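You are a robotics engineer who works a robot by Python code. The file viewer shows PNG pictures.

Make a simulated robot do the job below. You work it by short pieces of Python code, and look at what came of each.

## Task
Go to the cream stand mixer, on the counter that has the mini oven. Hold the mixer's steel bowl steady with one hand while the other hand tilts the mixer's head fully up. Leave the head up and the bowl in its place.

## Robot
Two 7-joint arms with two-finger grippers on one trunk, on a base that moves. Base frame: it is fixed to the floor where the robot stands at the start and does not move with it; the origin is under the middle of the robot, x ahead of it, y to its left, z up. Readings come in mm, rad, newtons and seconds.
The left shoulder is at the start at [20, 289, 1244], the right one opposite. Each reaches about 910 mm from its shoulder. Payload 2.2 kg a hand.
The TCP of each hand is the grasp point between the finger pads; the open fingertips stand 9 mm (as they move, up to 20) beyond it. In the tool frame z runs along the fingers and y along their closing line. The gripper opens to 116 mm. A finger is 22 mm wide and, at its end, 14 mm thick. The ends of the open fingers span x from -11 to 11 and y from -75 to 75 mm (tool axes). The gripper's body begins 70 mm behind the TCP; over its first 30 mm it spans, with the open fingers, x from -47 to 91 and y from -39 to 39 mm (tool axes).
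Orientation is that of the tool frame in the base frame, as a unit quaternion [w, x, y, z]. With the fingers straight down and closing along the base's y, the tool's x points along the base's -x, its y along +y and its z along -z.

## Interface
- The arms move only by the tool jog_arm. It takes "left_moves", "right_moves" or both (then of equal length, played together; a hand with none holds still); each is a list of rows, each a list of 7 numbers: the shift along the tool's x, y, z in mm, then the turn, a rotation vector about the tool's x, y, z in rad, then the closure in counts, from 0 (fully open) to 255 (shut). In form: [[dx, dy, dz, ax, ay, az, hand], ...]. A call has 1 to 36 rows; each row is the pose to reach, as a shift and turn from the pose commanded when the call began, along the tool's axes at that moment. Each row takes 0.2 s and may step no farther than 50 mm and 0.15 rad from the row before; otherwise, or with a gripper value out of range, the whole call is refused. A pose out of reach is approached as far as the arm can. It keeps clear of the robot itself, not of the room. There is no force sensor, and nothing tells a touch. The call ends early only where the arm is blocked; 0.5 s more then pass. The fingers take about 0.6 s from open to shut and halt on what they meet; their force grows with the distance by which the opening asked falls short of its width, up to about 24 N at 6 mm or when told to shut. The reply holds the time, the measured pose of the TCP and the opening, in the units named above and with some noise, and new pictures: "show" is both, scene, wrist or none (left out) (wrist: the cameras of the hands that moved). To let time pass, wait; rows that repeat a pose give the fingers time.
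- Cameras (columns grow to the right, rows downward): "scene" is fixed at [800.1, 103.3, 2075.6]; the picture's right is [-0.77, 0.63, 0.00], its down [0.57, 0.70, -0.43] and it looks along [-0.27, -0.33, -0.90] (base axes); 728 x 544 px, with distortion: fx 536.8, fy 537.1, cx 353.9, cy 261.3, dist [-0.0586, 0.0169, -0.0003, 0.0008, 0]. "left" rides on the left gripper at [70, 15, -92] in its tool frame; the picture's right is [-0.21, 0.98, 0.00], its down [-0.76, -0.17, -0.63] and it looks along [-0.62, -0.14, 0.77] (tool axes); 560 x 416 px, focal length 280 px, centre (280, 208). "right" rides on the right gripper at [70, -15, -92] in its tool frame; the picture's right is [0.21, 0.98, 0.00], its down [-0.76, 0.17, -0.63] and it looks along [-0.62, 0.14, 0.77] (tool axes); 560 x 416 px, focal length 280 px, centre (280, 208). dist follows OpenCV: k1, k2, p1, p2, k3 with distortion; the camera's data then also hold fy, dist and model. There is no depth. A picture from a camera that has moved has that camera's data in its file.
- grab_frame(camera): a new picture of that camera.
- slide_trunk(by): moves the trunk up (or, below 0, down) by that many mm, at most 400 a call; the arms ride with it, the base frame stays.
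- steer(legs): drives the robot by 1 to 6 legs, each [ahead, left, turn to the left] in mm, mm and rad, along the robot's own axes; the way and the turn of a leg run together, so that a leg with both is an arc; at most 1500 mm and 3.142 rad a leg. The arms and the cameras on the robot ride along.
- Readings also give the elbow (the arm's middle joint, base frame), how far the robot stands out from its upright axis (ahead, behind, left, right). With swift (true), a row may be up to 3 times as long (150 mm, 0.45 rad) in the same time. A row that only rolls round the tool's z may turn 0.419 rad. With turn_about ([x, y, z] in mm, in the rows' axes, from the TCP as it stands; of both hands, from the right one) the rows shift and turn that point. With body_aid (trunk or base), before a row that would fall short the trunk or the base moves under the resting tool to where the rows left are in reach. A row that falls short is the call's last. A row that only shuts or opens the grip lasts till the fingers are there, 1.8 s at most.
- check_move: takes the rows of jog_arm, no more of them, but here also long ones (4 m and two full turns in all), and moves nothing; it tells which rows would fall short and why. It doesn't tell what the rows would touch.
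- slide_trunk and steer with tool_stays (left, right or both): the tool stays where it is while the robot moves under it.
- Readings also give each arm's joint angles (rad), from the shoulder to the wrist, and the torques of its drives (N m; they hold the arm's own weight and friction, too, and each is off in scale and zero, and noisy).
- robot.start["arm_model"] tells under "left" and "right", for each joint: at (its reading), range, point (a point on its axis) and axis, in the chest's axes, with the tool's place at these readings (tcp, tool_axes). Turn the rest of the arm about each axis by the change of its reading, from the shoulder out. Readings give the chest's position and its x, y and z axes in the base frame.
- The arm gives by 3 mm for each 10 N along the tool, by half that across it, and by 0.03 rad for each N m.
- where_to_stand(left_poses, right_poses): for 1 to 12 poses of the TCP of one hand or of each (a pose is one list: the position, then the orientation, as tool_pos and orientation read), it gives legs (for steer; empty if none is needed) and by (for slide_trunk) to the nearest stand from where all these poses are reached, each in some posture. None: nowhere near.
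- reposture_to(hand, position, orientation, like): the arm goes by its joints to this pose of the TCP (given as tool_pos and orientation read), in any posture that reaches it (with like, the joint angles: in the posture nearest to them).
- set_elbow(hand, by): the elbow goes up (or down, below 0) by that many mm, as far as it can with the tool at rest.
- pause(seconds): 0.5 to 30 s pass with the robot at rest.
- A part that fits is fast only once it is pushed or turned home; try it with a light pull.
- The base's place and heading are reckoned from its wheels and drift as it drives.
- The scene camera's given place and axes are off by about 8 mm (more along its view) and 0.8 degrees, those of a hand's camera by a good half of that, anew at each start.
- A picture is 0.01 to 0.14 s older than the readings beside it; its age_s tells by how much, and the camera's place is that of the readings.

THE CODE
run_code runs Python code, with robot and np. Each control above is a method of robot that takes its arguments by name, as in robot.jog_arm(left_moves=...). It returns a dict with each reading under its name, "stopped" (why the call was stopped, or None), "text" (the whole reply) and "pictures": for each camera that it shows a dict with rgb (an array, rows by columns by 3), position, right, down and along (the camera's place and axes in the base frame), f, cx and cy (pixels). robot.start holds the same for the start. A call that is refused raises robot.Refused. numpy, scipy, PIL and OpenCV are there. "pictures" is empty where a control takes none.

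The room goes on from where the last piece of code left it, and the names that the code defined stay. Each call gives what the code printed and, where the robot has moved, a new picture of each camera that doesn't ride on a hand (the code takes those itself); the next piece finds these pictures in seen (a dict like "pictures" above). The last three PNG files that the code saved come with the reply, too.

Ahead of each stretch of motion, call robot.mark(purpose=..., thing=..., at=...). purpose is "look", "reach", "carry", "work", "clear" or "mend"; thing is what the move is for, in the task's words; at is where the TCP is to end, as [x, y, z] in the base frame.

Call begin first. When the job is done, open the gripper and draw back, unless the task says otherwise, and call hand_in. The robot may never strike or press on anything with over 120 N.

Request:
begin()

```text
The code runs in /workdir/runs/start0.
time: 0.0
left_tool_pos: [399.0, 39.6, 1469.7]
left_orientation: [0.0, 0.0, 1.0, 0.0]
left_grip_width: 114.2
left_joint angles: [2.803, -0.005, 0.862, 1.127, -0.258, -1.777, 0.78]
left_joint torques: [15.18, 7.03, 0.59, -9.32, 0.13, -0.17, 0.3]
left_elbow: [160.8, 264.2, 1578.7]
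right_tool_pos: [383.3, -280.5, 1546.6]
right_orientation: [0.002, 0.0, 1.0, 0.001]
right_grip_width: 114.5
right_joint angles: [2.967, 0.316, 0.614, 1.129, -0.401, -2.011, 0.412]
right_joint torques: [9.05, -2.27, 4.27, -7.27, 0.07, -0.11, 0.0]
right_elbow: [104.9, -382.1, 1585.9]
trunk travel left (down, up): [-387.0, 103.0]
robot x, y, heading: [0.2, -2.9, 0.001]
stands out: [454.0, 306.0, 357.0, 467.0]
chest position: [3.5, -0.7, 1242.4]
chest axes: [[1.0, 0.0, -0.0029], [0.0, 1.0, 0.0014], [0.0029, -0.0014, 1.0]]
at 0 s; pictures: scene
```

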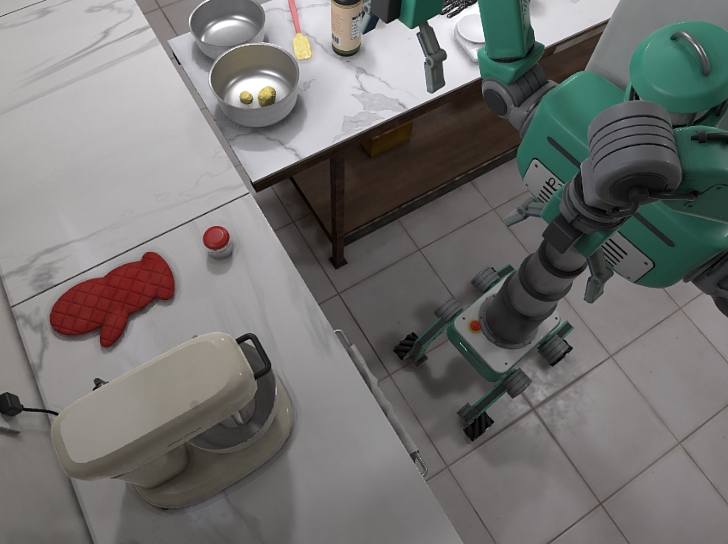

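```python
from PIL import Image
import json
print(robot.start.keys())
print(robot.start['arm_model'])
for c in ['scene','left','right']:
    r=robot.grab_frame(camera=c)
    p=r['pictures'][c]
    print(c,{k:v for k,v in p.items() if k!='rgb'})
    im=Image.fromarray(p['rgb']); im=im.resize((im.width*2,im.height*2),Image.LANCZOS); im.save(f'{c}0.png')
    globals()['p0_'+c]=p
```

```text
dict_keys(['stopped', 'text', 'time', 'left_tool_pos', 'left_orientation', 'left_grip_width', 'left_joint angles', 'left_joint torques', 'left_elbow', 'right_tool_pos', 'right_orientation', 'right_grip_width', 'right_joint angles', 'right_joint torques', 'right_elbow', 'trunk travel left (down, up)', 'robot x, y, heading', 'stands out', 'chest position', 'chest axes', 'pictures', 'arm_model'])
{'left': {'at': [2.80352, -0.00576, 0.86272, 1.12678, -0.25796, -1.77675, 0.77999], 'range': [[-1.15192, 2.96706], [-0.40143, 2.56563], [-2.56563, 2.56563], [0.03491, 2.51327], [-2.86234, 2.86234], [-2.00713, 2.00713], [-3.00197, 3.00197]], 'point': [[16.4, 217.4, 0.8], [16.4, 290.4, 0.7], [52.4, 289.9, 103.8], [155.4, 265.0, 337.6], [231.1, 201.1, 389.7], [389.8, 43.9, 437.6], [390.1, 43.8, 382.6]], 'axis': [[0.0, -1.0, 0.0014], [-0.9443, 0.0005, 0.329], [-0.329, 0.0044, -0.9443], [0.7185, 0.6501, -0.2473], [-0.6947, 0.6881, -0.2096], [-0.7034, -0.7108, -0.0022], [-0.0053, 0.0021, 1.0]], 'slides': [False, False, False, False, False, False, False], 'tcp': [390.9, 43.4, 230.0], 'tool_axes': [[-1.0, 0.0001, -0.0053], [0.0001, 1.0, -0.0021], [0.0053, -0.0021, -1.0]]}, 'right': {'at': [2.96706, 0.31643, 0.61401, 1.12958, -0.40108, -2.00975, 0.41242], 'range': [[-1.15192, 2.96706], [-0.40143, 2.56563], [-2.56563, 2.56563], [0.03491, 2.51327], [-2.86234, 2.86234], [-2.00713, 2.00713], [-3.00197, 3.00197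]], 'point': [[16.4, -213.8, 1.4], [16.4, -286.8, 1.5], [34.2, -320.6, 103.8], [101.7, -382.4, 343.6], [183.8, -359.5, 416.2], [372.4, -276.6, 515.1], [372.9, -276.6, 460.1]], 'axis': [[0.0, -1.0, 0.0014], [0.9853, -0.0002, -0.1708], [0.1623, -0.3098, 0.9368], [-0.5243, 0.7772, 0.3479], [0.8252, 0.3629, 0.4329], [0.4006, -0.9162, 0.0044], [0.0098, -0.0006, -1.0]], 'slides': [False, False, False, False, False, False, False], 'tcp': [374.4, -276.7, 307.5], 'tool_axes': [[-1.0, 0.0002, -0.0098], [0.0003, 1.0, -0.0006], [0.0098, -0.0006, -1.0]]}}
scene {'position': array([ 800.1,  103.3, 2075.6]), 'right': array([-0.7742,  0.6329,  0.    ]), 'down': array([ 0.5721,  0.6998, -0.4278]), 'along': array([-0.2708, -0.3312, -0.9039]), 'f': 536.8, 'cx': 353.9, 'cy': 261.3, 'fy': 537.1, 'dist': array([-0.0586,  0.0169, -0.0003,  0.0008,  0.    ]), 'model': 'radial', 'age_s': 0.104}
left {'position': array([ 327.7,   54.5, 1561.2]), 'right': array([ 2.160e-01,  9.764e-01, -3.000e-04]), 'down': array([ 0.756 , -0.1671,  0.6329]), 'along': array([ 0.6179, -0.1369, -0.7743]), 'f': 279.8, 'cx': 280.0, 'cy': 208.0, 'age_s': 0.045}
right {'position': array([ 314.2, -296.6, 1637.5]), 'right': array([-0.215 ,  0.9767,  0.0027]), 'down': array([0.7537, 0.1641, 0.6364]), 'along': array([ 0.6211,  0.1389, -0.7713]), 'f': 279.8, 'cx': 280.0, 'cy': 208.0, 'age_s': 0.032}
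at 0 s; pictures: scene0.png, left0.png, right0.png
```

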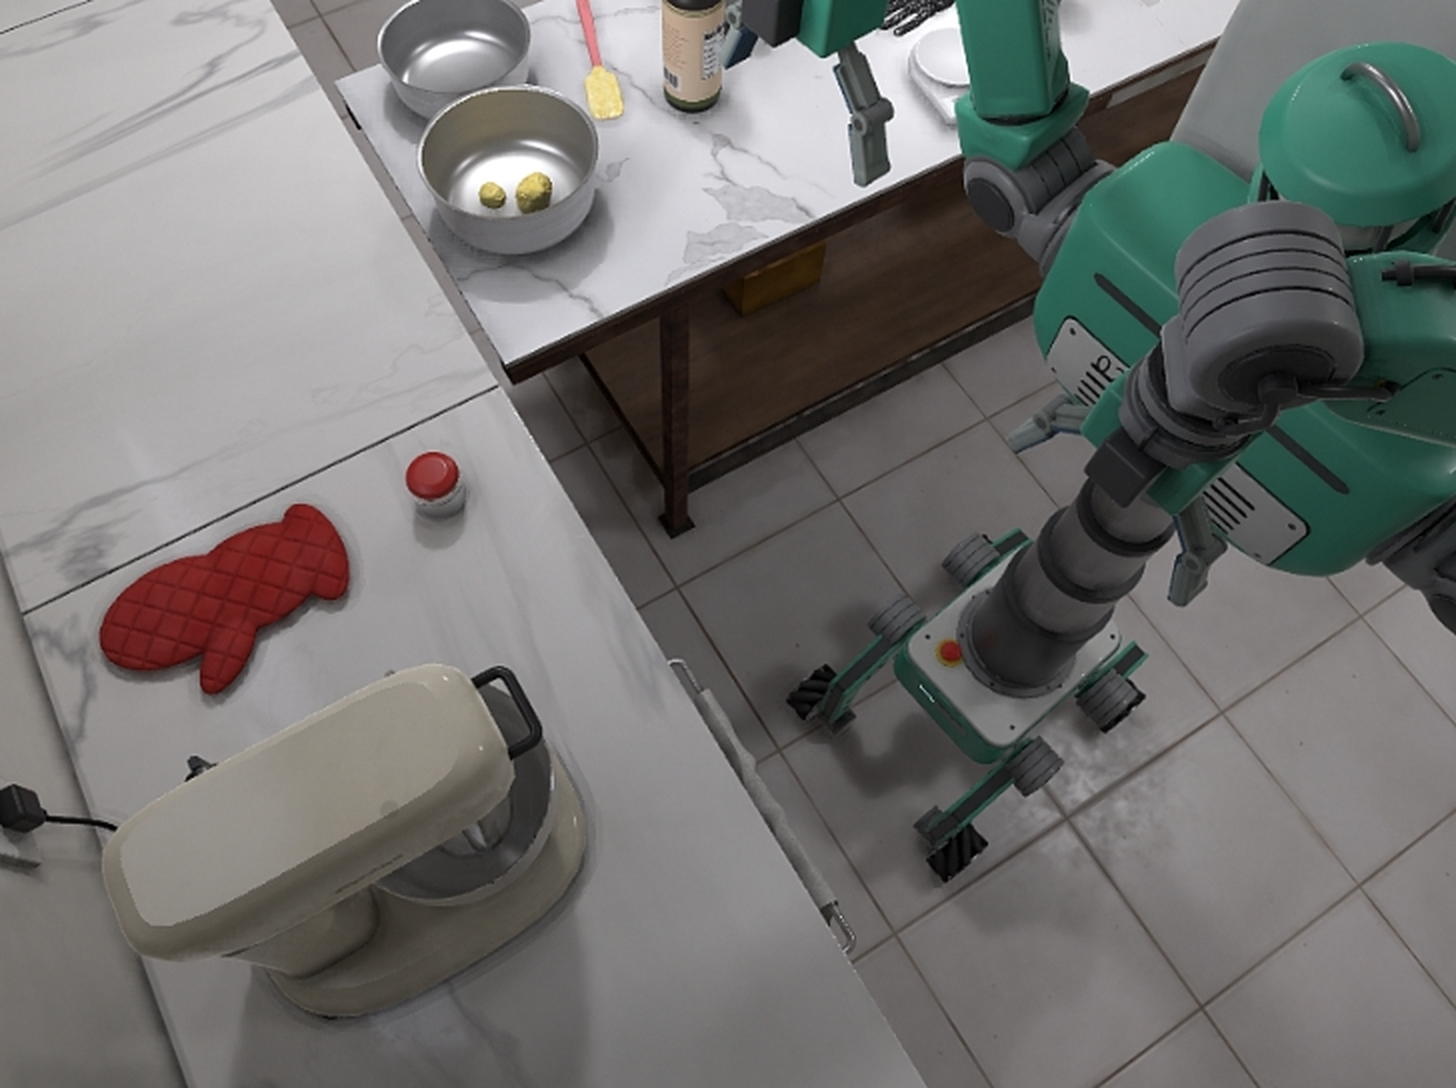

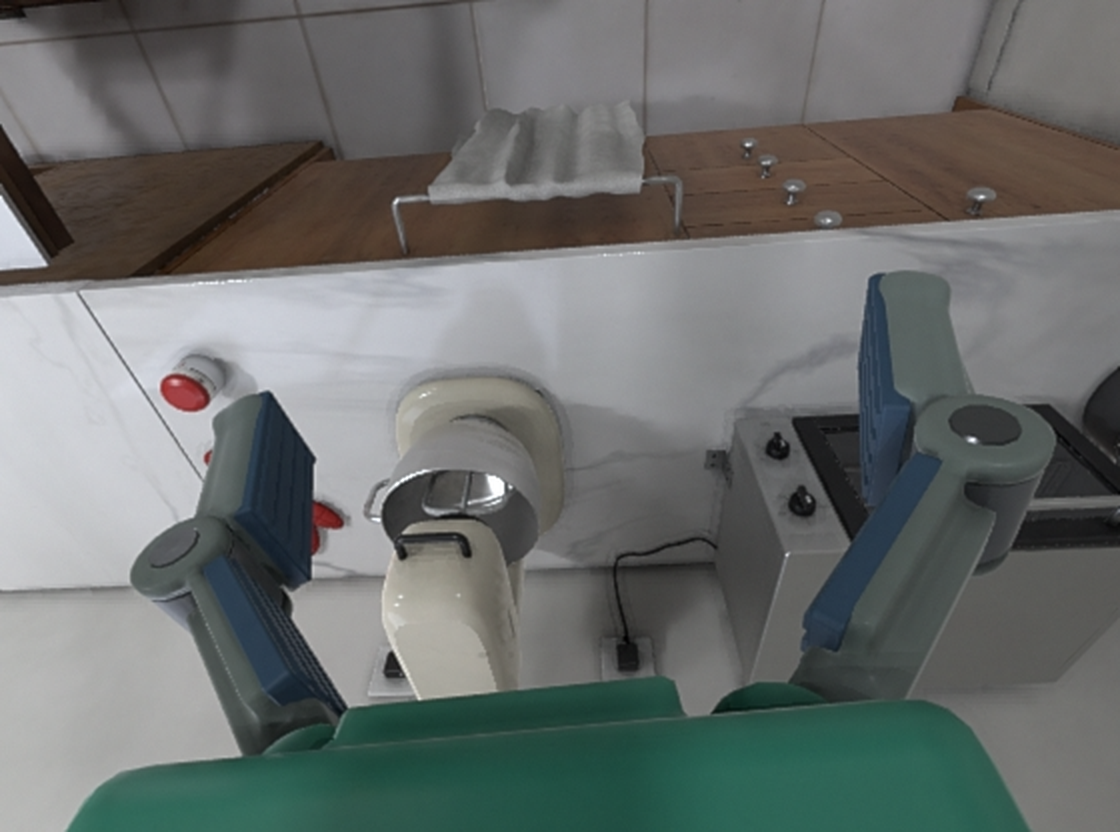

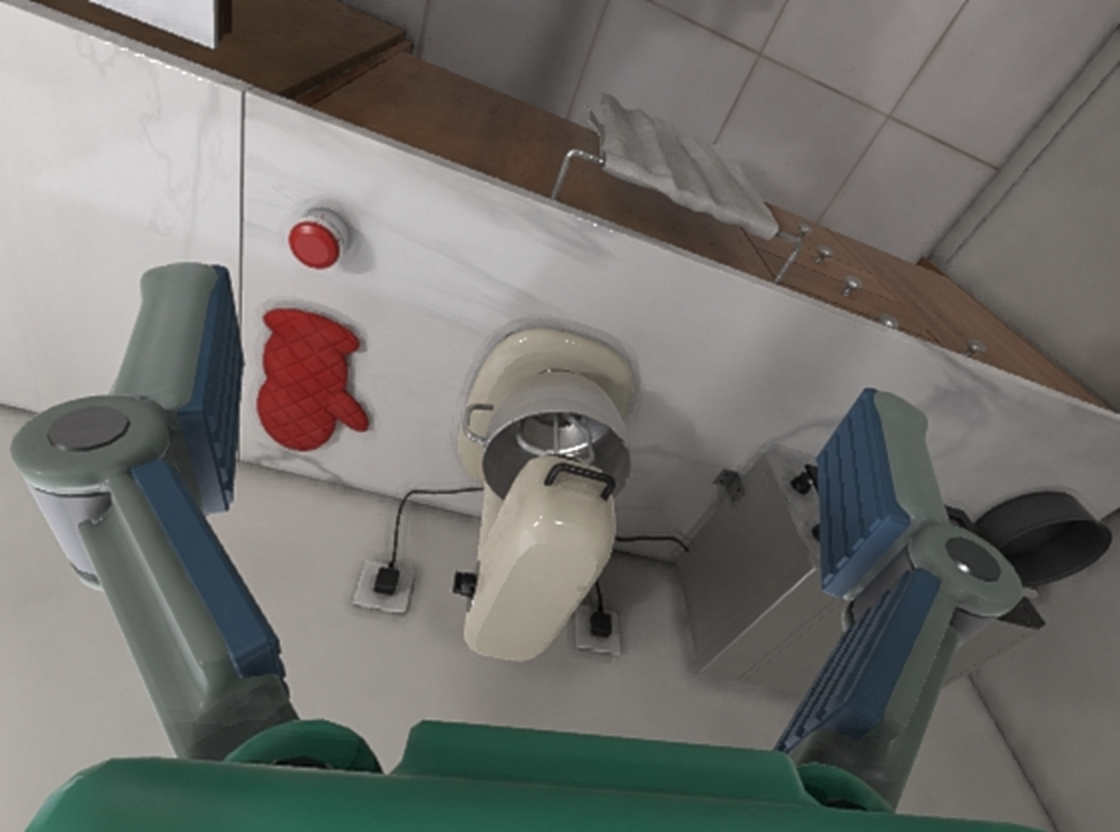

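```python
import cv2
from PIL import ImageDraw
def crop(p,box,s,name,grid=20,pts=None,rot=False):
    im=Image.fromarray(p['rgb']).crop(box)
    im=im.resize((im.width*s,im.height*s),Image.BICUBIC)
    d=ImageDraw.Draw(im)
    if grid:
        for x in range((box[0]//grid+1)*grid,box[2],grid):
            X=(x-box[0]+.5)*s
            d.line([(X,0),(X,8)],fill=(255,255,0)); d.text((X+2,8),str(x),fill=(255,255,0))
            for y in range((box[1]//grid+1)*grid,box[3],grid):
                Y=(y-box[1]+.5)*s
                d.ellipse([X-1,Y-1,X+1,Y+1],fill=(0,255,255))
        for y in range((box[1]//grid+1)*grid,box[3],grid):
            Y=(y-box[1]+.5)*s
            d.line([(0,Y),(8,Y)],fill=(255,255,0)); d.text((10,Y-5),str(y),fill=(255,255,0))
    if pts is not None:
        for q in pts:
            X=(q[0]-box[0]+.5)*s;Y=(q[1]-box[1]+.5)*s
            d.ellipse([X-2,Y-2,X+2,Y+2],fill=(255,0,0))
    if rot: im=im.rotate(180)
    im.save(name)
def avg(cam,n=6):
    ps=[robot.grab_frame(camera=cam)['pictures'][cam] for i in range(n)]
    p=dict(ps[0]); p['rgb']=np.mean([q['rgb'].astype(float) for q in ps],0).round().astype(np.uint8)
    for k in ['position','right','down','along']: p[k]=np.mean([q[k] for q in ps],0)
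    return p
S0=avg('scene');L0=avg('left');R0=avg('right')
crop(S0,(30,310,320,530),4,'a.png')
crop(L0,(160,170,300,360),6,'b.png',10)
crop(R0,(210,150,340,340),6,'c.png',10)
```

```text
at 0 s; pictures: a.png, b.png, c.png
```

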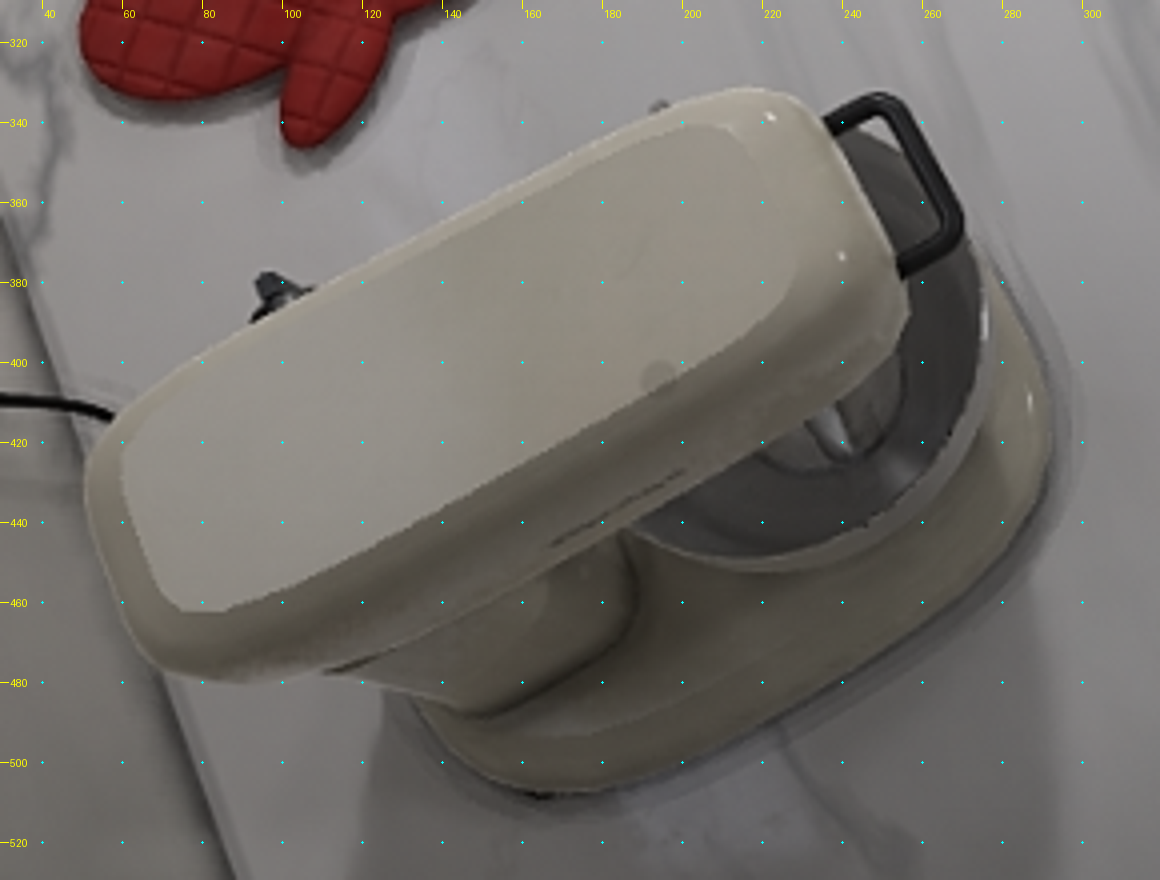

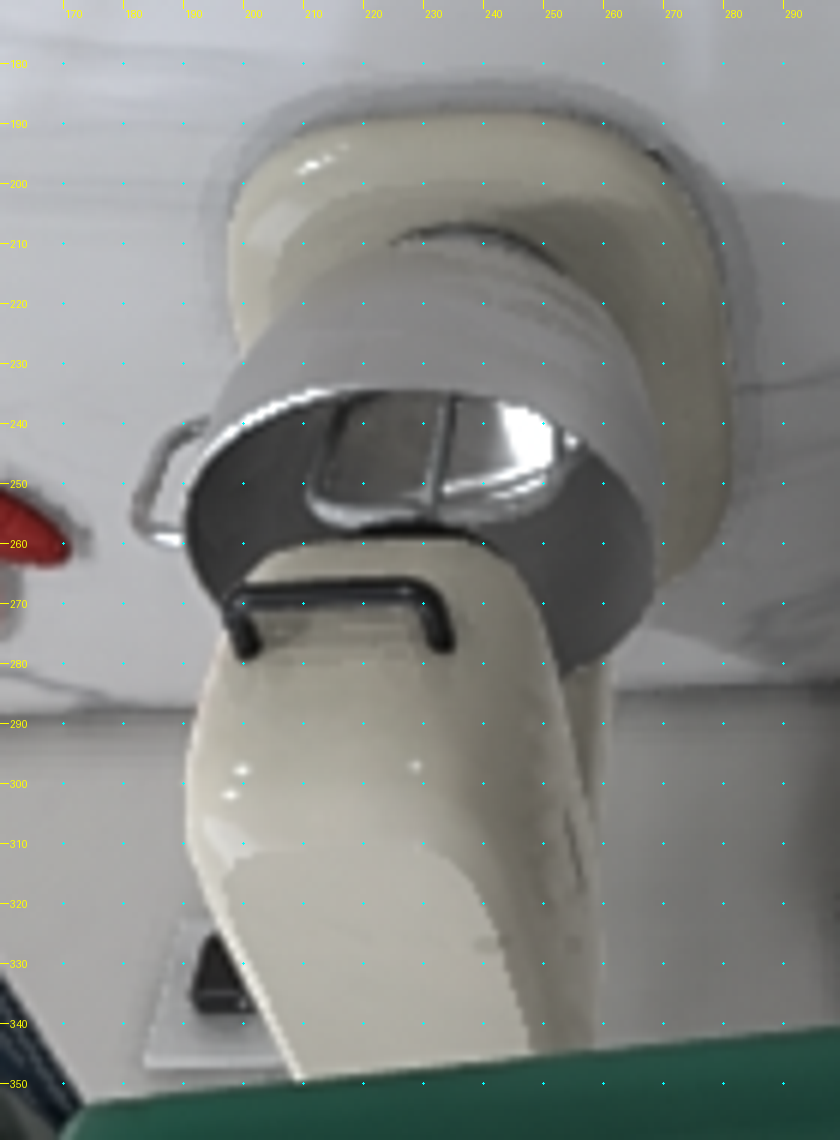

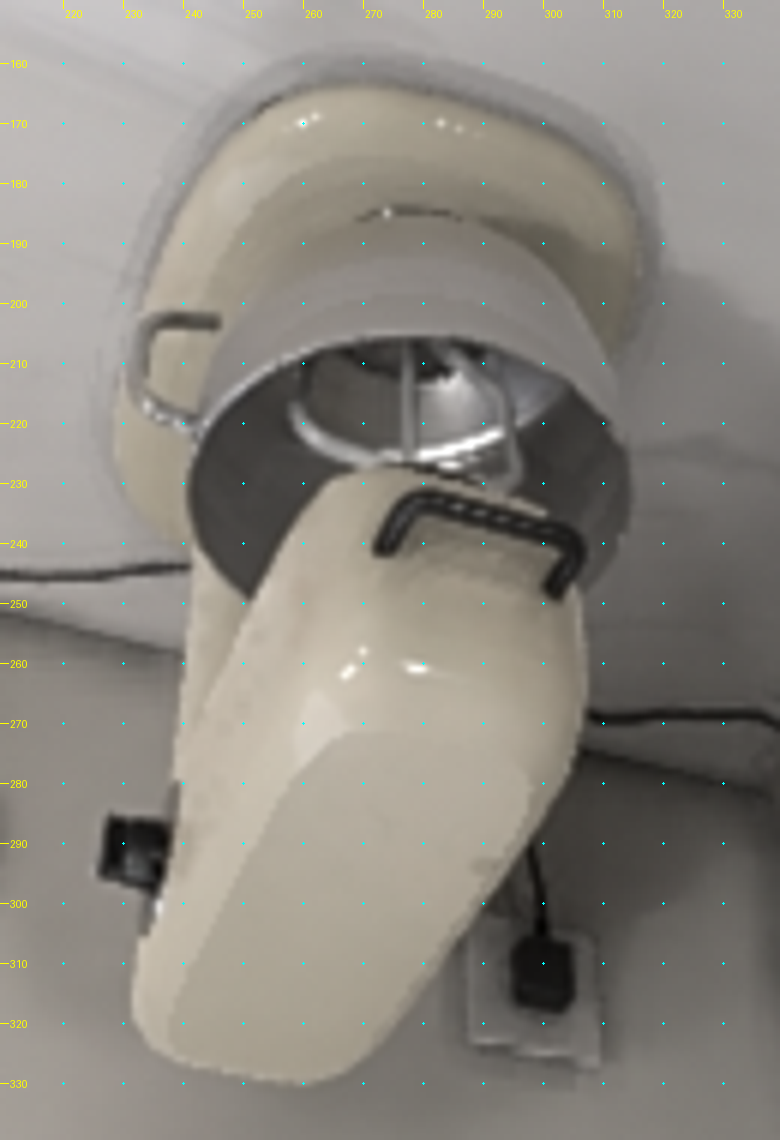

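```python
from scipy.optimize import least_squares
from scipy.spatial.transform import Rotation as Rot
np.set_printoptions(precision=3,suppress=True,linewidth=150)
def camR(p):
    M=np.array([p['right'],p['down'],p['along']],float)
    u,s,vt=np.linalg.svd(M); return u@vt
def Kd(p):
    return np.array([[p['f'],0,p['cx']],[0,p.get('fy',p['f']),p['cy']],[0,0,1.]]),np.array(p.get('dist',np.zeros(5)),float)
def ray(p,uv):
    K,d=Kd(p)
    n=cv2.undistortPoints(np.array([[uv]],float),K,d)[0,0]
    v=camR(p).T@np.array([n[0],n[1],1.]); return np.array(p['position'],float),v/np.linalg.norm(v)
def proj(p,X):
    X=np.atleast_2d(np.array(X,float)); K,d=Kd(p)
    Xc=(X-p['position'])@camR(p).T
    return cv2.projectPoints(Xc,np.zeros(3),np.zeros(3),K,d)[0][:,0]
def tri(obs):
    A=np.zeros((3,3));b=np.zeros(3)
    for p,uv in obs:
        o,v=ray(p,uv);M=np.eye(3)-np.outer(v,v);A+=M;b+=M@o
    X=np.linalg.solve(A,b)
    return X,[np.round(proj(p,X)[0]-uv,1) for p,uv in obs]
def onz(p,uv,z):
    o,v=ray(p,uv);return o+v*(z-o[2])/v[2]
pts={'cA':[(S0,(250.5,334.5)),(L0,(198.3,269)),(R0,(279,232.3))],
'cB':[(S0,(269,366)),(L0,(231,267.5)),(R0,(306,240))],
'rA':[(S0,(236,341)),(L0,(200.5,277.5)),(R0,(273.5,240.5))],
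'rB':[(S0,(254,377)),(L0,(233,277)),(R0,(301.5,247.5))],
'jar':[(S0,(216,237.3)),(L0,(92.3,196)),(R0,(157,122))],
'seam':[(S0,(249,193)),(L0,(39,146)),(R0,(122,45.5))],
'bh_low':[(L0,(188,241.5)),(R0,(235,203))],
'bh_up':[(L0,(182.5,257.5)),(R0,(233,216))],
'knob':[(S0,(96,380)),(R0,(228,291))],
}
for k,o in pts.items(): print(k,*tri(o))
```

```text
cA [ 753.584 -214.367 1187.708] [array([7.5, 2.9]), array([0.8, 1. ]), array([-5.8,  1.6])]
cB [ 761.672 -147.683 1189.611] [array([7.7, 3.8]), array([-0.7,  1.3]), array([-5.1,  1.3])]
rA [ 780.37  -220.63  1188.853] [array([7., 3.]), array([0.6, 1. ]), array([-5.3,  1.4])]
rB [ 791.309 -150.764 1189.022] [array([7.3, 2.5]), array([0.5, 0.3]), array([-5.2,  1.9])]
jar [ 671.764 -557.562  936.805] [array([5. , 3.7]), array([0. , 0.2]), array([-5.5,  1.5])]
seam [ 525.185 -650.636  875.185] [array([4.5, 3.2]), array([ 0. , -0.3]), array([-6.2,  2. ])]
bh_low [ 817.705 -313.128 1023.902] [array([-0. , -0.1]), array([-0. ,  0.1])]
bh_up [ 815.522 -311.592 1082.294] [array([-0.1, -0.4]), array([-0. ,  0.4])]
knob [1001.073 -305.079 1195.67 ] [array([8.4, 5.3]), array([-5.4,  2.8])]
at 0 s; pictures: none, as the robot has not moved
```

```python
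crop(S0,(0,170,300,380),4,'a.png')
crop(L0,(20,80,240,300),5,'b.png',10)
crop(R0,(100,20,320,240),5,'c.png',10)
```

```text
at 0 s; pictures: a.png, b.png, c.png
```

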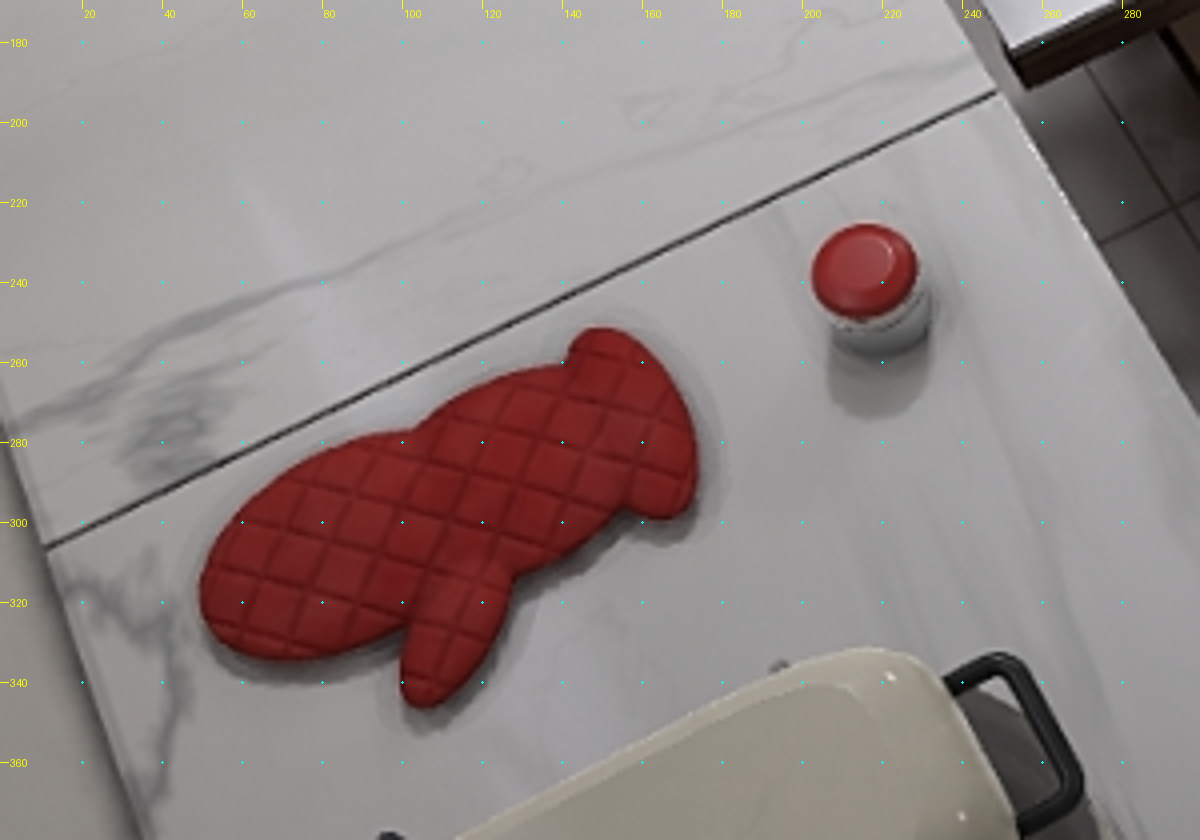

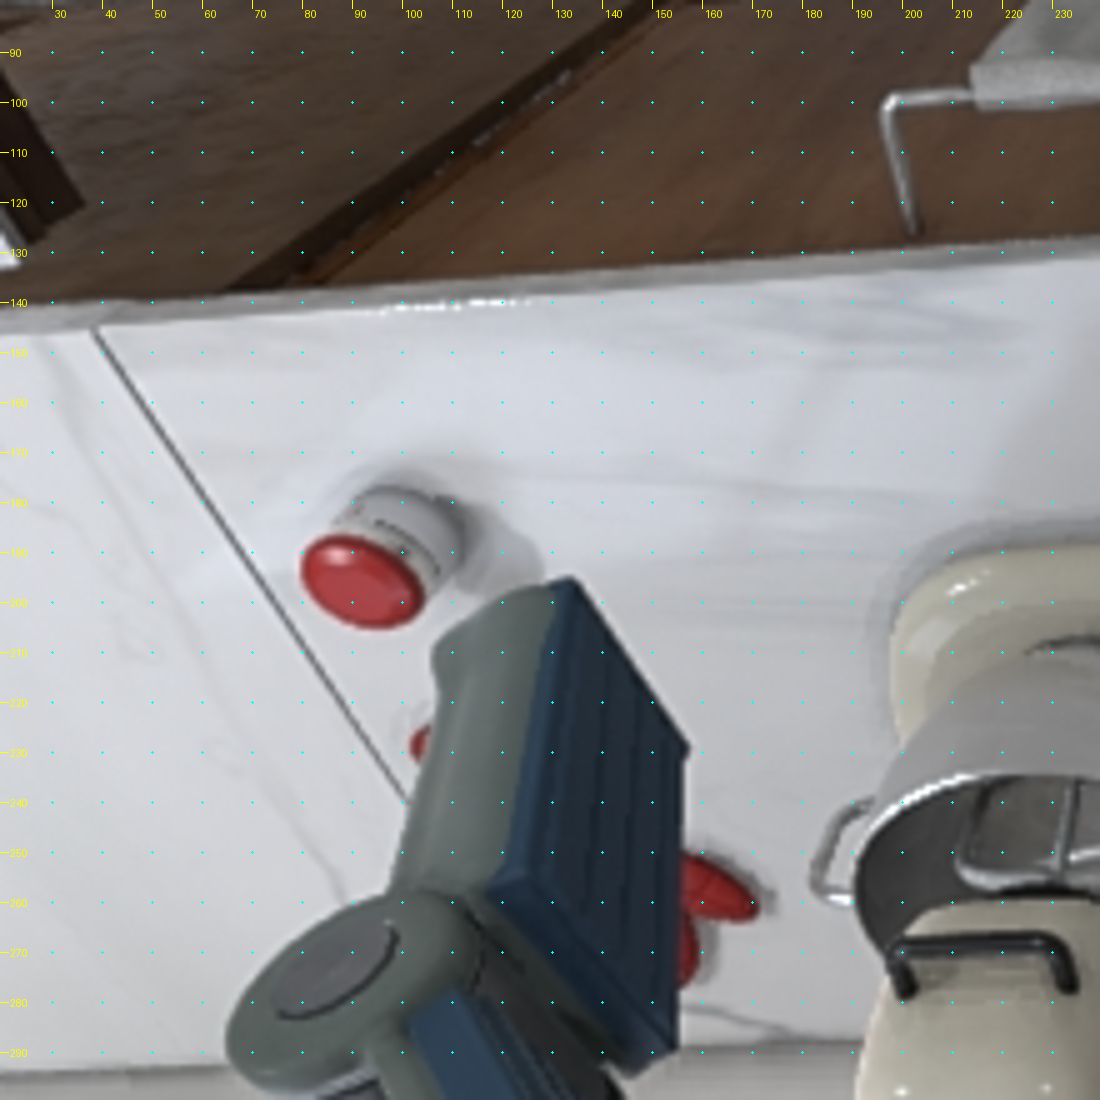

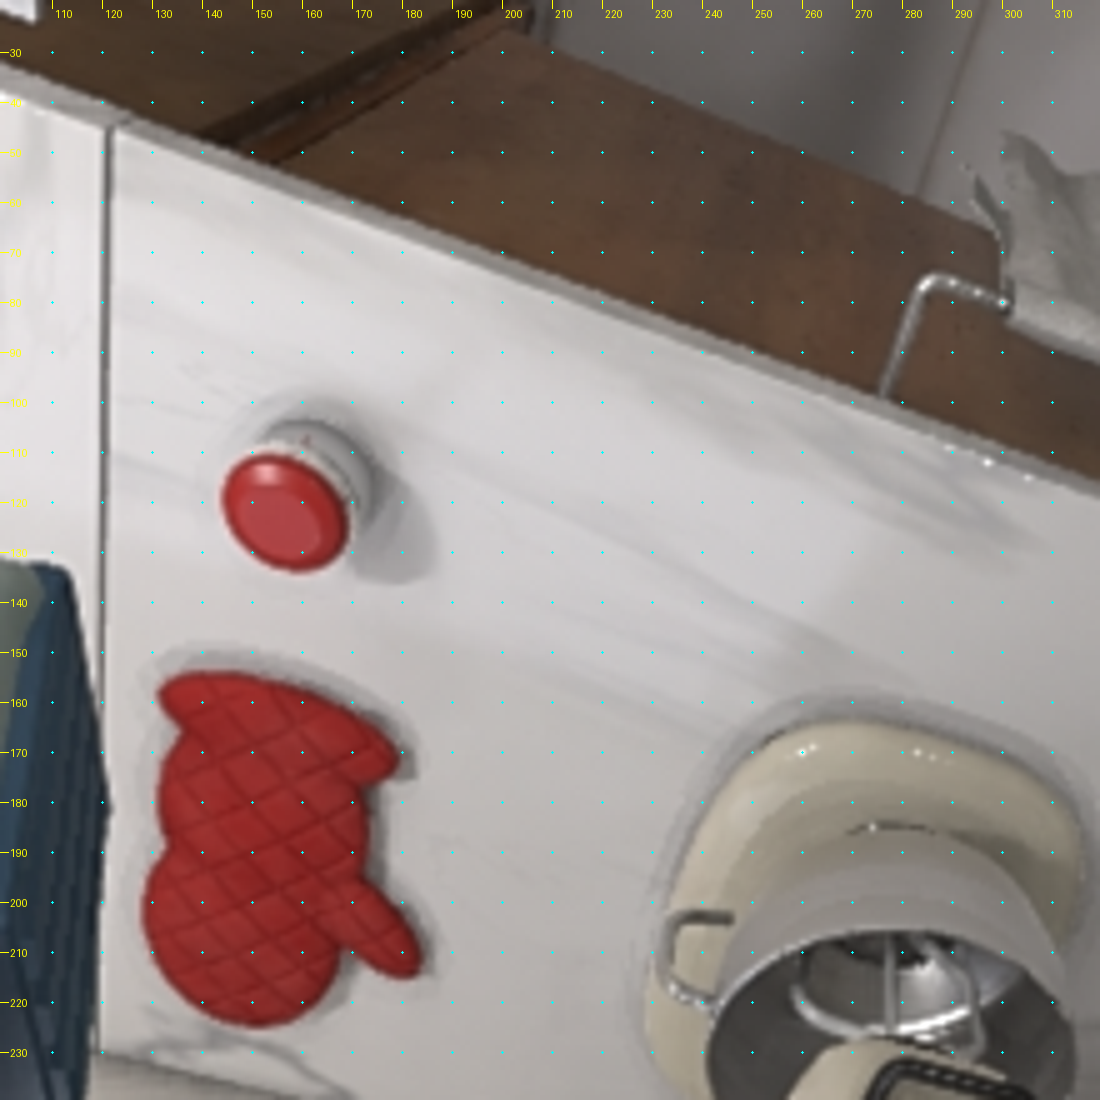

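```python
crop(S0,(310,170,640,500),4,'a.png')
crop(L0,(280,50,520,350),4,'b.png',10)
crop(R0,(280,90,520,350),4,'c.png',10)
```

```text
at 0 s; pictures: a.png, b.png, c.png
```

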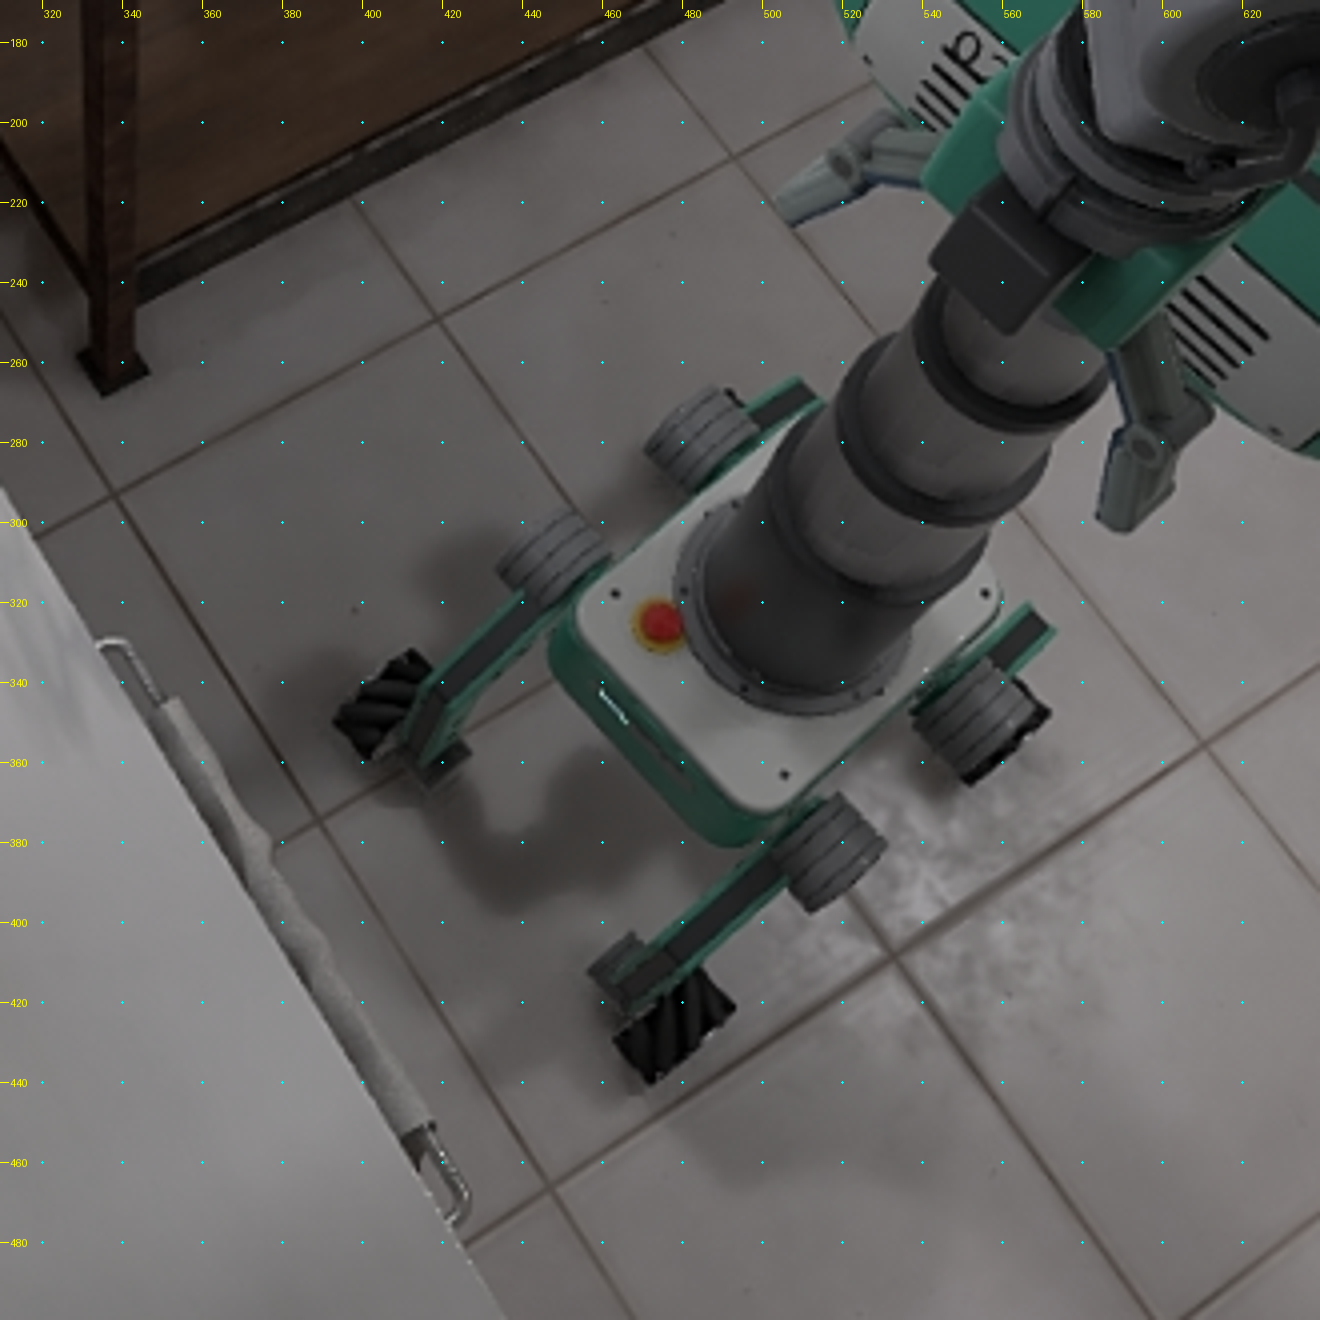

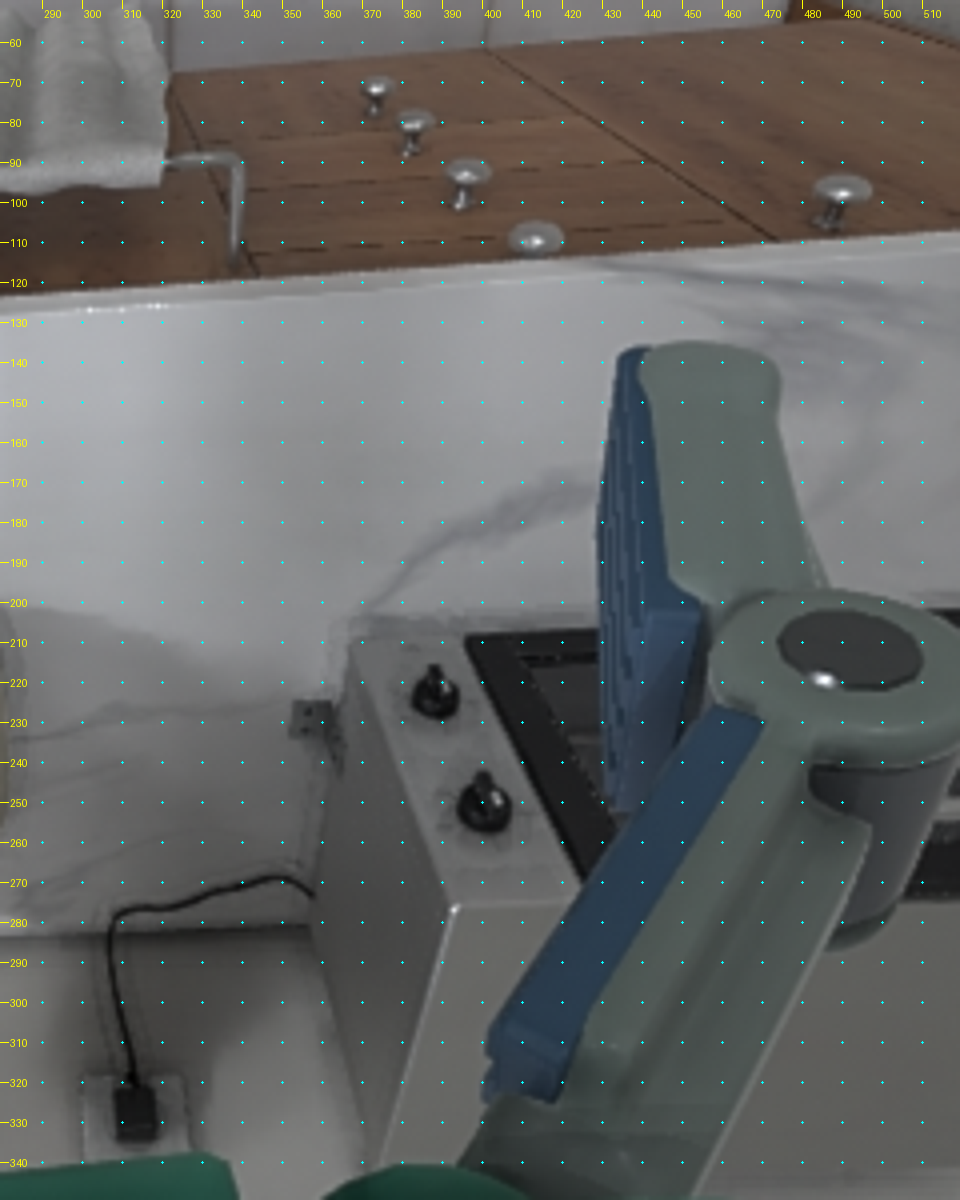

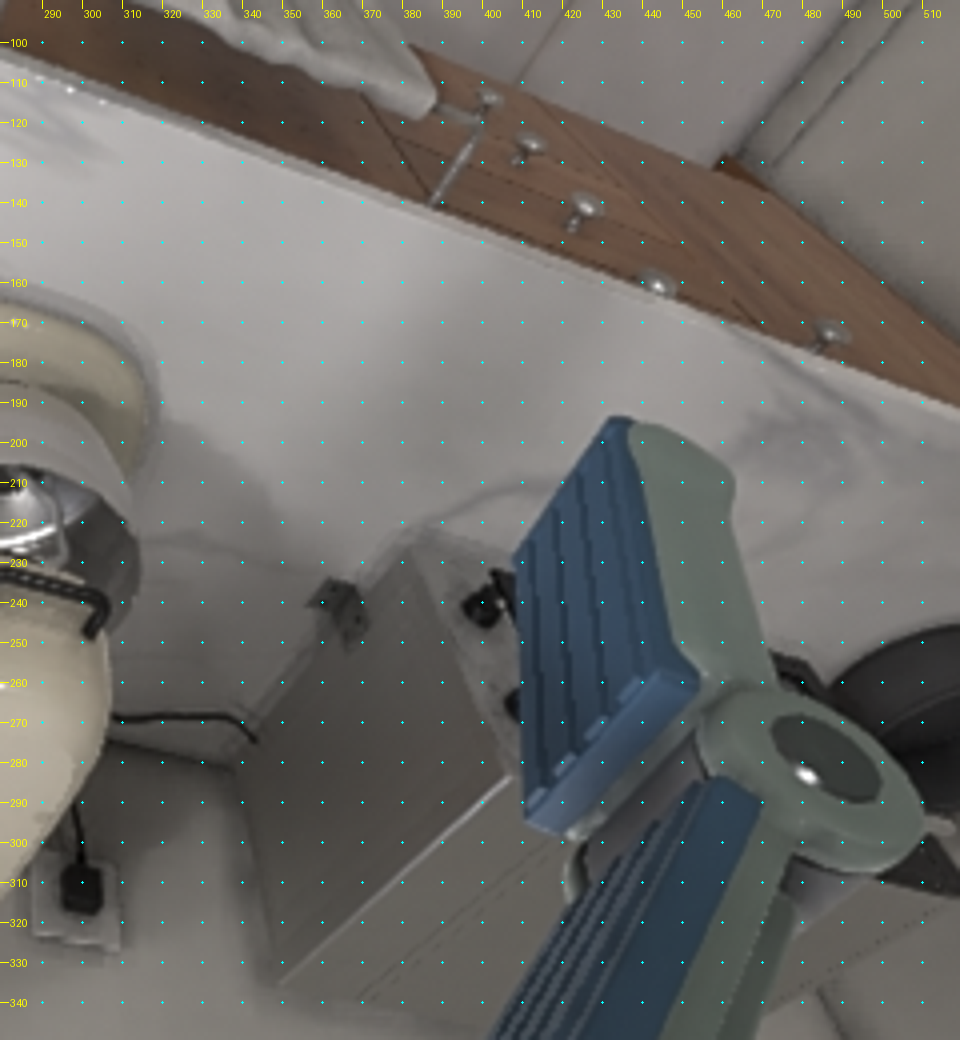

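```python
obs={'cA':dict(S=(250.5,334.5),L=(198.3,269),R=(279,232.3)),
'cB':dict(S=(269,366),L=(231,267.5),R=(306,240)),
'rA':dict(S=(236,341),L=(200.5,277.5),R=(273.5,240.5)),
'rB':dict(S=(254,377),L=(233,277),R=(301.5,247.5)),
'jar':dict(S=(215.5,236),L=(92,196.8),R=(156.3,123.3)),
'seam':dict(S=(248.5,192.5),L=(38.3,145.3),R=(121.5,45)),
'seamb':dict(S=(11,306.5),R=(119.5,230)),
'railR':dict(S=(337,329.5),L=(197.5,99.5),R=(285,75.5)),
'railL':dict(S=(425.5,471),L=(338,89),R=(399,120)),
'k1':dict(L=(373.5,71.5),R=(401.5,114)),'k2':dict(L=(383,79.5),R=(412,125.5)),'k3':dict(L=(396.5,92.5),R=(426,141)),
'k4':dict(L=(413.5,109),R=(444,161)),'k5':dict(L=(490.3,96.7),R=(487,173)),
'oven':dict(L=(393,276.5),R=(407,283)),'plug2':dict(L=(313,328),R=(300,311.5)),
'thumb':dict(S=(104.5,345),L=(171,260.5),R=(182.5,214)),
'plug1':dict(S=(10,404),L=(196,332),R=(193,290)),
'tabc':dict(S=(252,182),L=(23,132.5),R=(107,23)),
'bh_low':dict(L=(188,241.5),R=(235,203)),'bh_up':dict(L=(182.5,257.5),R=(233,216)),
}
cams0=dict(S=S0,L=L0,R=R0)
def adj(p,x):
    q=dict(p); M=camR(p)
    M2=Rot.from_rotvec(x[3:]).as_matrix()@M
    q['position']=np.array(p['position'])+M.T@x[:3]
    q['right'],q['down'],q['along']=M2
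    return q
names=list(obs)
X0=np.array([tri([(cams0[c],uv) for c,uv in obs[n].items()])[0] for n in names])
sig={'S':np.array([6,6,10,.010,.010,.010]),'L':np.array([3,3,4,.007,.007,.007]),'R':np.array([3,3,4,.007,.007,.007])}
def res(v):
    cs={c:adj(cams0[c],v[6*i:6*i+6]) for i,c in enumerate('SLR')}
    X=v[18:].reshape(-1,3); r=[]
    for n,x in zip(names,X):
        for c,uv in obs[n].items(): r+=list((proj(cs[c],x)[0]-uv)/0.7)
    for i,c in enumerate('SLR'): r+=list(v[6*i:6*i+6]/sig[c])
    D=dict(zip(names,X))
    r+=[(D['seam'][2]-D['seamb'][2])/2,(D['railR'][2]-D['railL'][2])/2,(D['cA'][2]-D['cB'][2])/2]
    for k in ['k2','k3','k4']: r+=list((D[k][:2]-D['k1'][:2])/3)
    return np.array(r)
sol=least_squares(res,np.r_[np.zeros(18),X0.ravel()],loss='soft_l1',x_scale='jac')
print(sol.x[:18].reshape(3,6))
cs={c:adj(cams0[c],sol.x[6*i:6*i+6]) for i,c in enumerate('SLR')}
D=dict(zip(names,sol.x[18:].reshape(-1,3)))
for n in names: print(n,D[n].round(1),[(c,(proj(cs[c],D[n])[0]-uv).round(1)) for c,uv in obs[n].items()])
S=cs['S']
for n,uv,z in [('wheelR',(406,346),50),('wheelL',(478,426),50),('tableleg',(337,262),0),('edge1',(436,500),D['seam'][2]),('edge2',(310,291),D['seam'][2]),('tab2',(480,78),D['tabc'][2]),('wall',(94,544),D['seam'][2]),('lf1',(506,222),1460),('lf2',(589,299),1460)]:
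    print(n,onz(S,uv,z).round(0))
```

```text
[[ 1.976 -2.689  4.838  0.001 -0.025  0.009]
 [ 2.111  0.558 -2.318 -0.007  0.005  0.003]
 [-1.911 -0.416  2.288 -0.001  0.001 -0.002]]
cA [ 738.2 -207.9 1195.4] [('S', array([ 0.3, -0.2])), ('L', array([0.3, 0.1])), ('R', array([-0.4,  0.1]))]
cB [ 746.6 -142.9 1196. ] [('S', array([0.1, 0.7])), ('L', array([-1. ,  0.2])), ('R', array([ 0.1, -0.4]))]
rA [ 764.3 -213.9 1196.2] [('S', array([-0.1, -0.2])), ('L', array([0.2, 0.1])), ('R', array([ 0. , -0.1]))]
rB [ 775.8 -145.5 1195.5] [('S', array([-0.2, -0.4])), ('L', array([ 0.4, -0.6])), ('R', array([0.1, 0.5]))]
jar [ 652.2 -535.1  966.1] [('S', array([-0.2,  0.3])), ('L', array([-0.8,  0.1])), ('R', array([ 0.4, -0.2]))]
seam [ 508.7 -622.4  908.2] [('S', array([ 0.1, -0.3])), ('L', array([-0.3, -0.1])), ('R', array([0.2, 0.6]))]
seamb [1117.6 -710.4  909.2] [('S', array([-0. ,  0.5])), ('R', array([-0.4, -0.7]))]
railR [ 529.3 -234.7  750.2] [('S', array([0.4, 0.6])), ('L', array([-0.2,  0.4])), ('R', array([-0.3, -0.3]))]
railL [584.6 160.7 750.1] [('S', array([-0.3, -0.3])), ('L', array([ 0.4, -0.4])), ('R', array([-0.1,  0.6]))]
k1 [664.1 345.7 387.4] [('L', array([ 0.2, -0.3])), ('R', array([0.1, 0. ]))]
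k2 [663.4 346.2 513.8] [('L', array([0. , 0.3])), ('R', array([-0. , -0.2]))]
k3 [663.9 346.6 659.1] [('L', array([-0.2,  0.1])), ('R', array([0.1, 0. ]))]
k4 [663.4 346.1 807.6] [('L', array([0.1, 0.3])), ('R', array([-0.1, -0.3]))]
k5 [697.3 573.7 753.6] [('L', array([0.1, 0.2])), ('R', array([ 0. , -0.3]))]
oven [ 885.9  191.7 1166.2] [('L', array([-0.1, -0.3])), ('R', array([0. , 0.5]))]
plug2 [1200.8  -30.3 1099.7] [('L', array([-0.1, -0.2])), ('R', array([0. , 0.3]))]
thumb [ 988.6 -488.1  915.8] [('S', array([0.3, 0.5])), ('L', array([-0.3,  0.6])), ('R', array([-0.3, -0.3]))]
plug1 [1145.2 -405.7 1100.6] [('S', array([-0.2, -0.6])), ('L', array([ 1.9, -0.5])), ('R', array([0.1, 0.3]))]
tabc [ 476.5 -660.9  880.9] [('S', array([-0. , -0.3])), ('L', array([ 0.1, -0.4])), ('R', array([-0. ,  0.3]))]
bh_low [ 817.2 -315.8 1020.7] [('L', array([0.1, 0.5])), ('R', array([ 0. , -0.5]))]
bh_up [ 815.6 -314.2 1079. ] [('L', array([0. , 0.1])), ('R', array([ 0. , -0.1]))]
wheelR [ 221. -194.   50.]
wheelL [217. 202.  50.]
tableleg [ 190. -663.    0.]
edge1 [631. 209. 908.]
edge2 [ 551. -309.  908.]
tab2 [-263. -545.  881.]
wall [1203. -151.  908.]
lf1 [ 406.  -31. 1460.]
lf2 [ 403.  112. 1460.]
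at 0 s; pictures: none, as the robot has not moved
```

```python
L=cs['L'];R=cs['R']
def c2p(box,s,pts): return [(box[0]+x/s-.5,box[1]+y/s-.5) for x,y in pts]
rimS=c2p((30,310),4,[(860,128),(900,152),(970,245),(983,300),(978,380),(950,445),(900,500),(830,543),(760,558),(700,552),(645,532)])
rimL=c2p((160,170),6,[(222,605),(193,555),(186,510),(205,455),(260,412),(340,390),(430,390),(520,408),(600,455),(645,520),(655,580),(630,635),(570,675)])
rimR=c2p((210,150),6,[(250,598),(205,550),(188,490),(205,425),(260,370),(340,340),(420,336),(500,350),(580,395),(622,450),(631,490),(615,555),(585,590)])
def rres(v):
    r=[]
    for p,P in [(S,rimS),(L,rimL),(R,rimR)]:
        for uv in P:
            X=onz(p,uv,v[2]); r.append(np.hypot(*(X[:2]-v[:2]))-v[3])
    return r
s=least_squares(rres,[840,-190,1090,100]);print(s.x,np.round(s.fun,1))
bowl=s.x
# flat top of head
topS=c2p((30,310),4,[(178,610),(135,530),(121,470),(135,425),(250,345),(450,235),(620,145),(700,125),(800,270),(770,315),(690,370),(500,478),(300,580),(225,611)])
topR=c2p((210,150),6,[(168,1030),(200,950),(290,785),(350,733),(430,732),(520,770),(530,810),(490,885),(400,1020),(340,1072),(290,1078),(200,1058)])
topL=c2p((160,170),6,[(225,875),(260,853),(400,850),(470,880),(505,950),(530,1050)])
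import matplotlib
matplotlib.use('Agg')
import matplotlib.pyplot as plt
fig,ax=plt.subplots(1,3,figsize=(15,5))
for a,z in zip(ax,[1240,1250,1260]):
    for p,P in [(S,topS),(R,topR),(L,topL)]:
        Q=np.array([onz(p,uv,z) for uv in P]);a.plot(Q[:,0],Q[:,1],'.-')
    a.plot(*np.array([D[k][:2] for k in ['rA','cA','cB','rB']]).T,'k');a.add_patch(plt.Circle(bowl[:2],bowl[3],fill=False));a.axis('equal');a.grid();a.set_title(z)
plt.savefig('a.png')
```

```text
[ 836.464 -188.511 1098.46    99.133] [ 1.3  0.4 -0.1  0.3  1.7  2.1  1.1  1.2  0.5 -0.4 -0.4 -1.7 -1.8 -0.6  1.2  1.1 -0.4 -1.6  0.  -0.6 -2.3 -0.5  1.5  1.2 -1.7 -0.4  0.4  1.7  2.3
  0.8 -1.3 -1.5 -1.9 -1.  -0.7  0.2 -0.3]
Traceback (most recent call last):
  File "code7", line 19, in <module>
    import matplotlib
ModuleNotFoundError: No module named 'matplotlib'
at 0 s; pictures: none, as the robot has not moved
```

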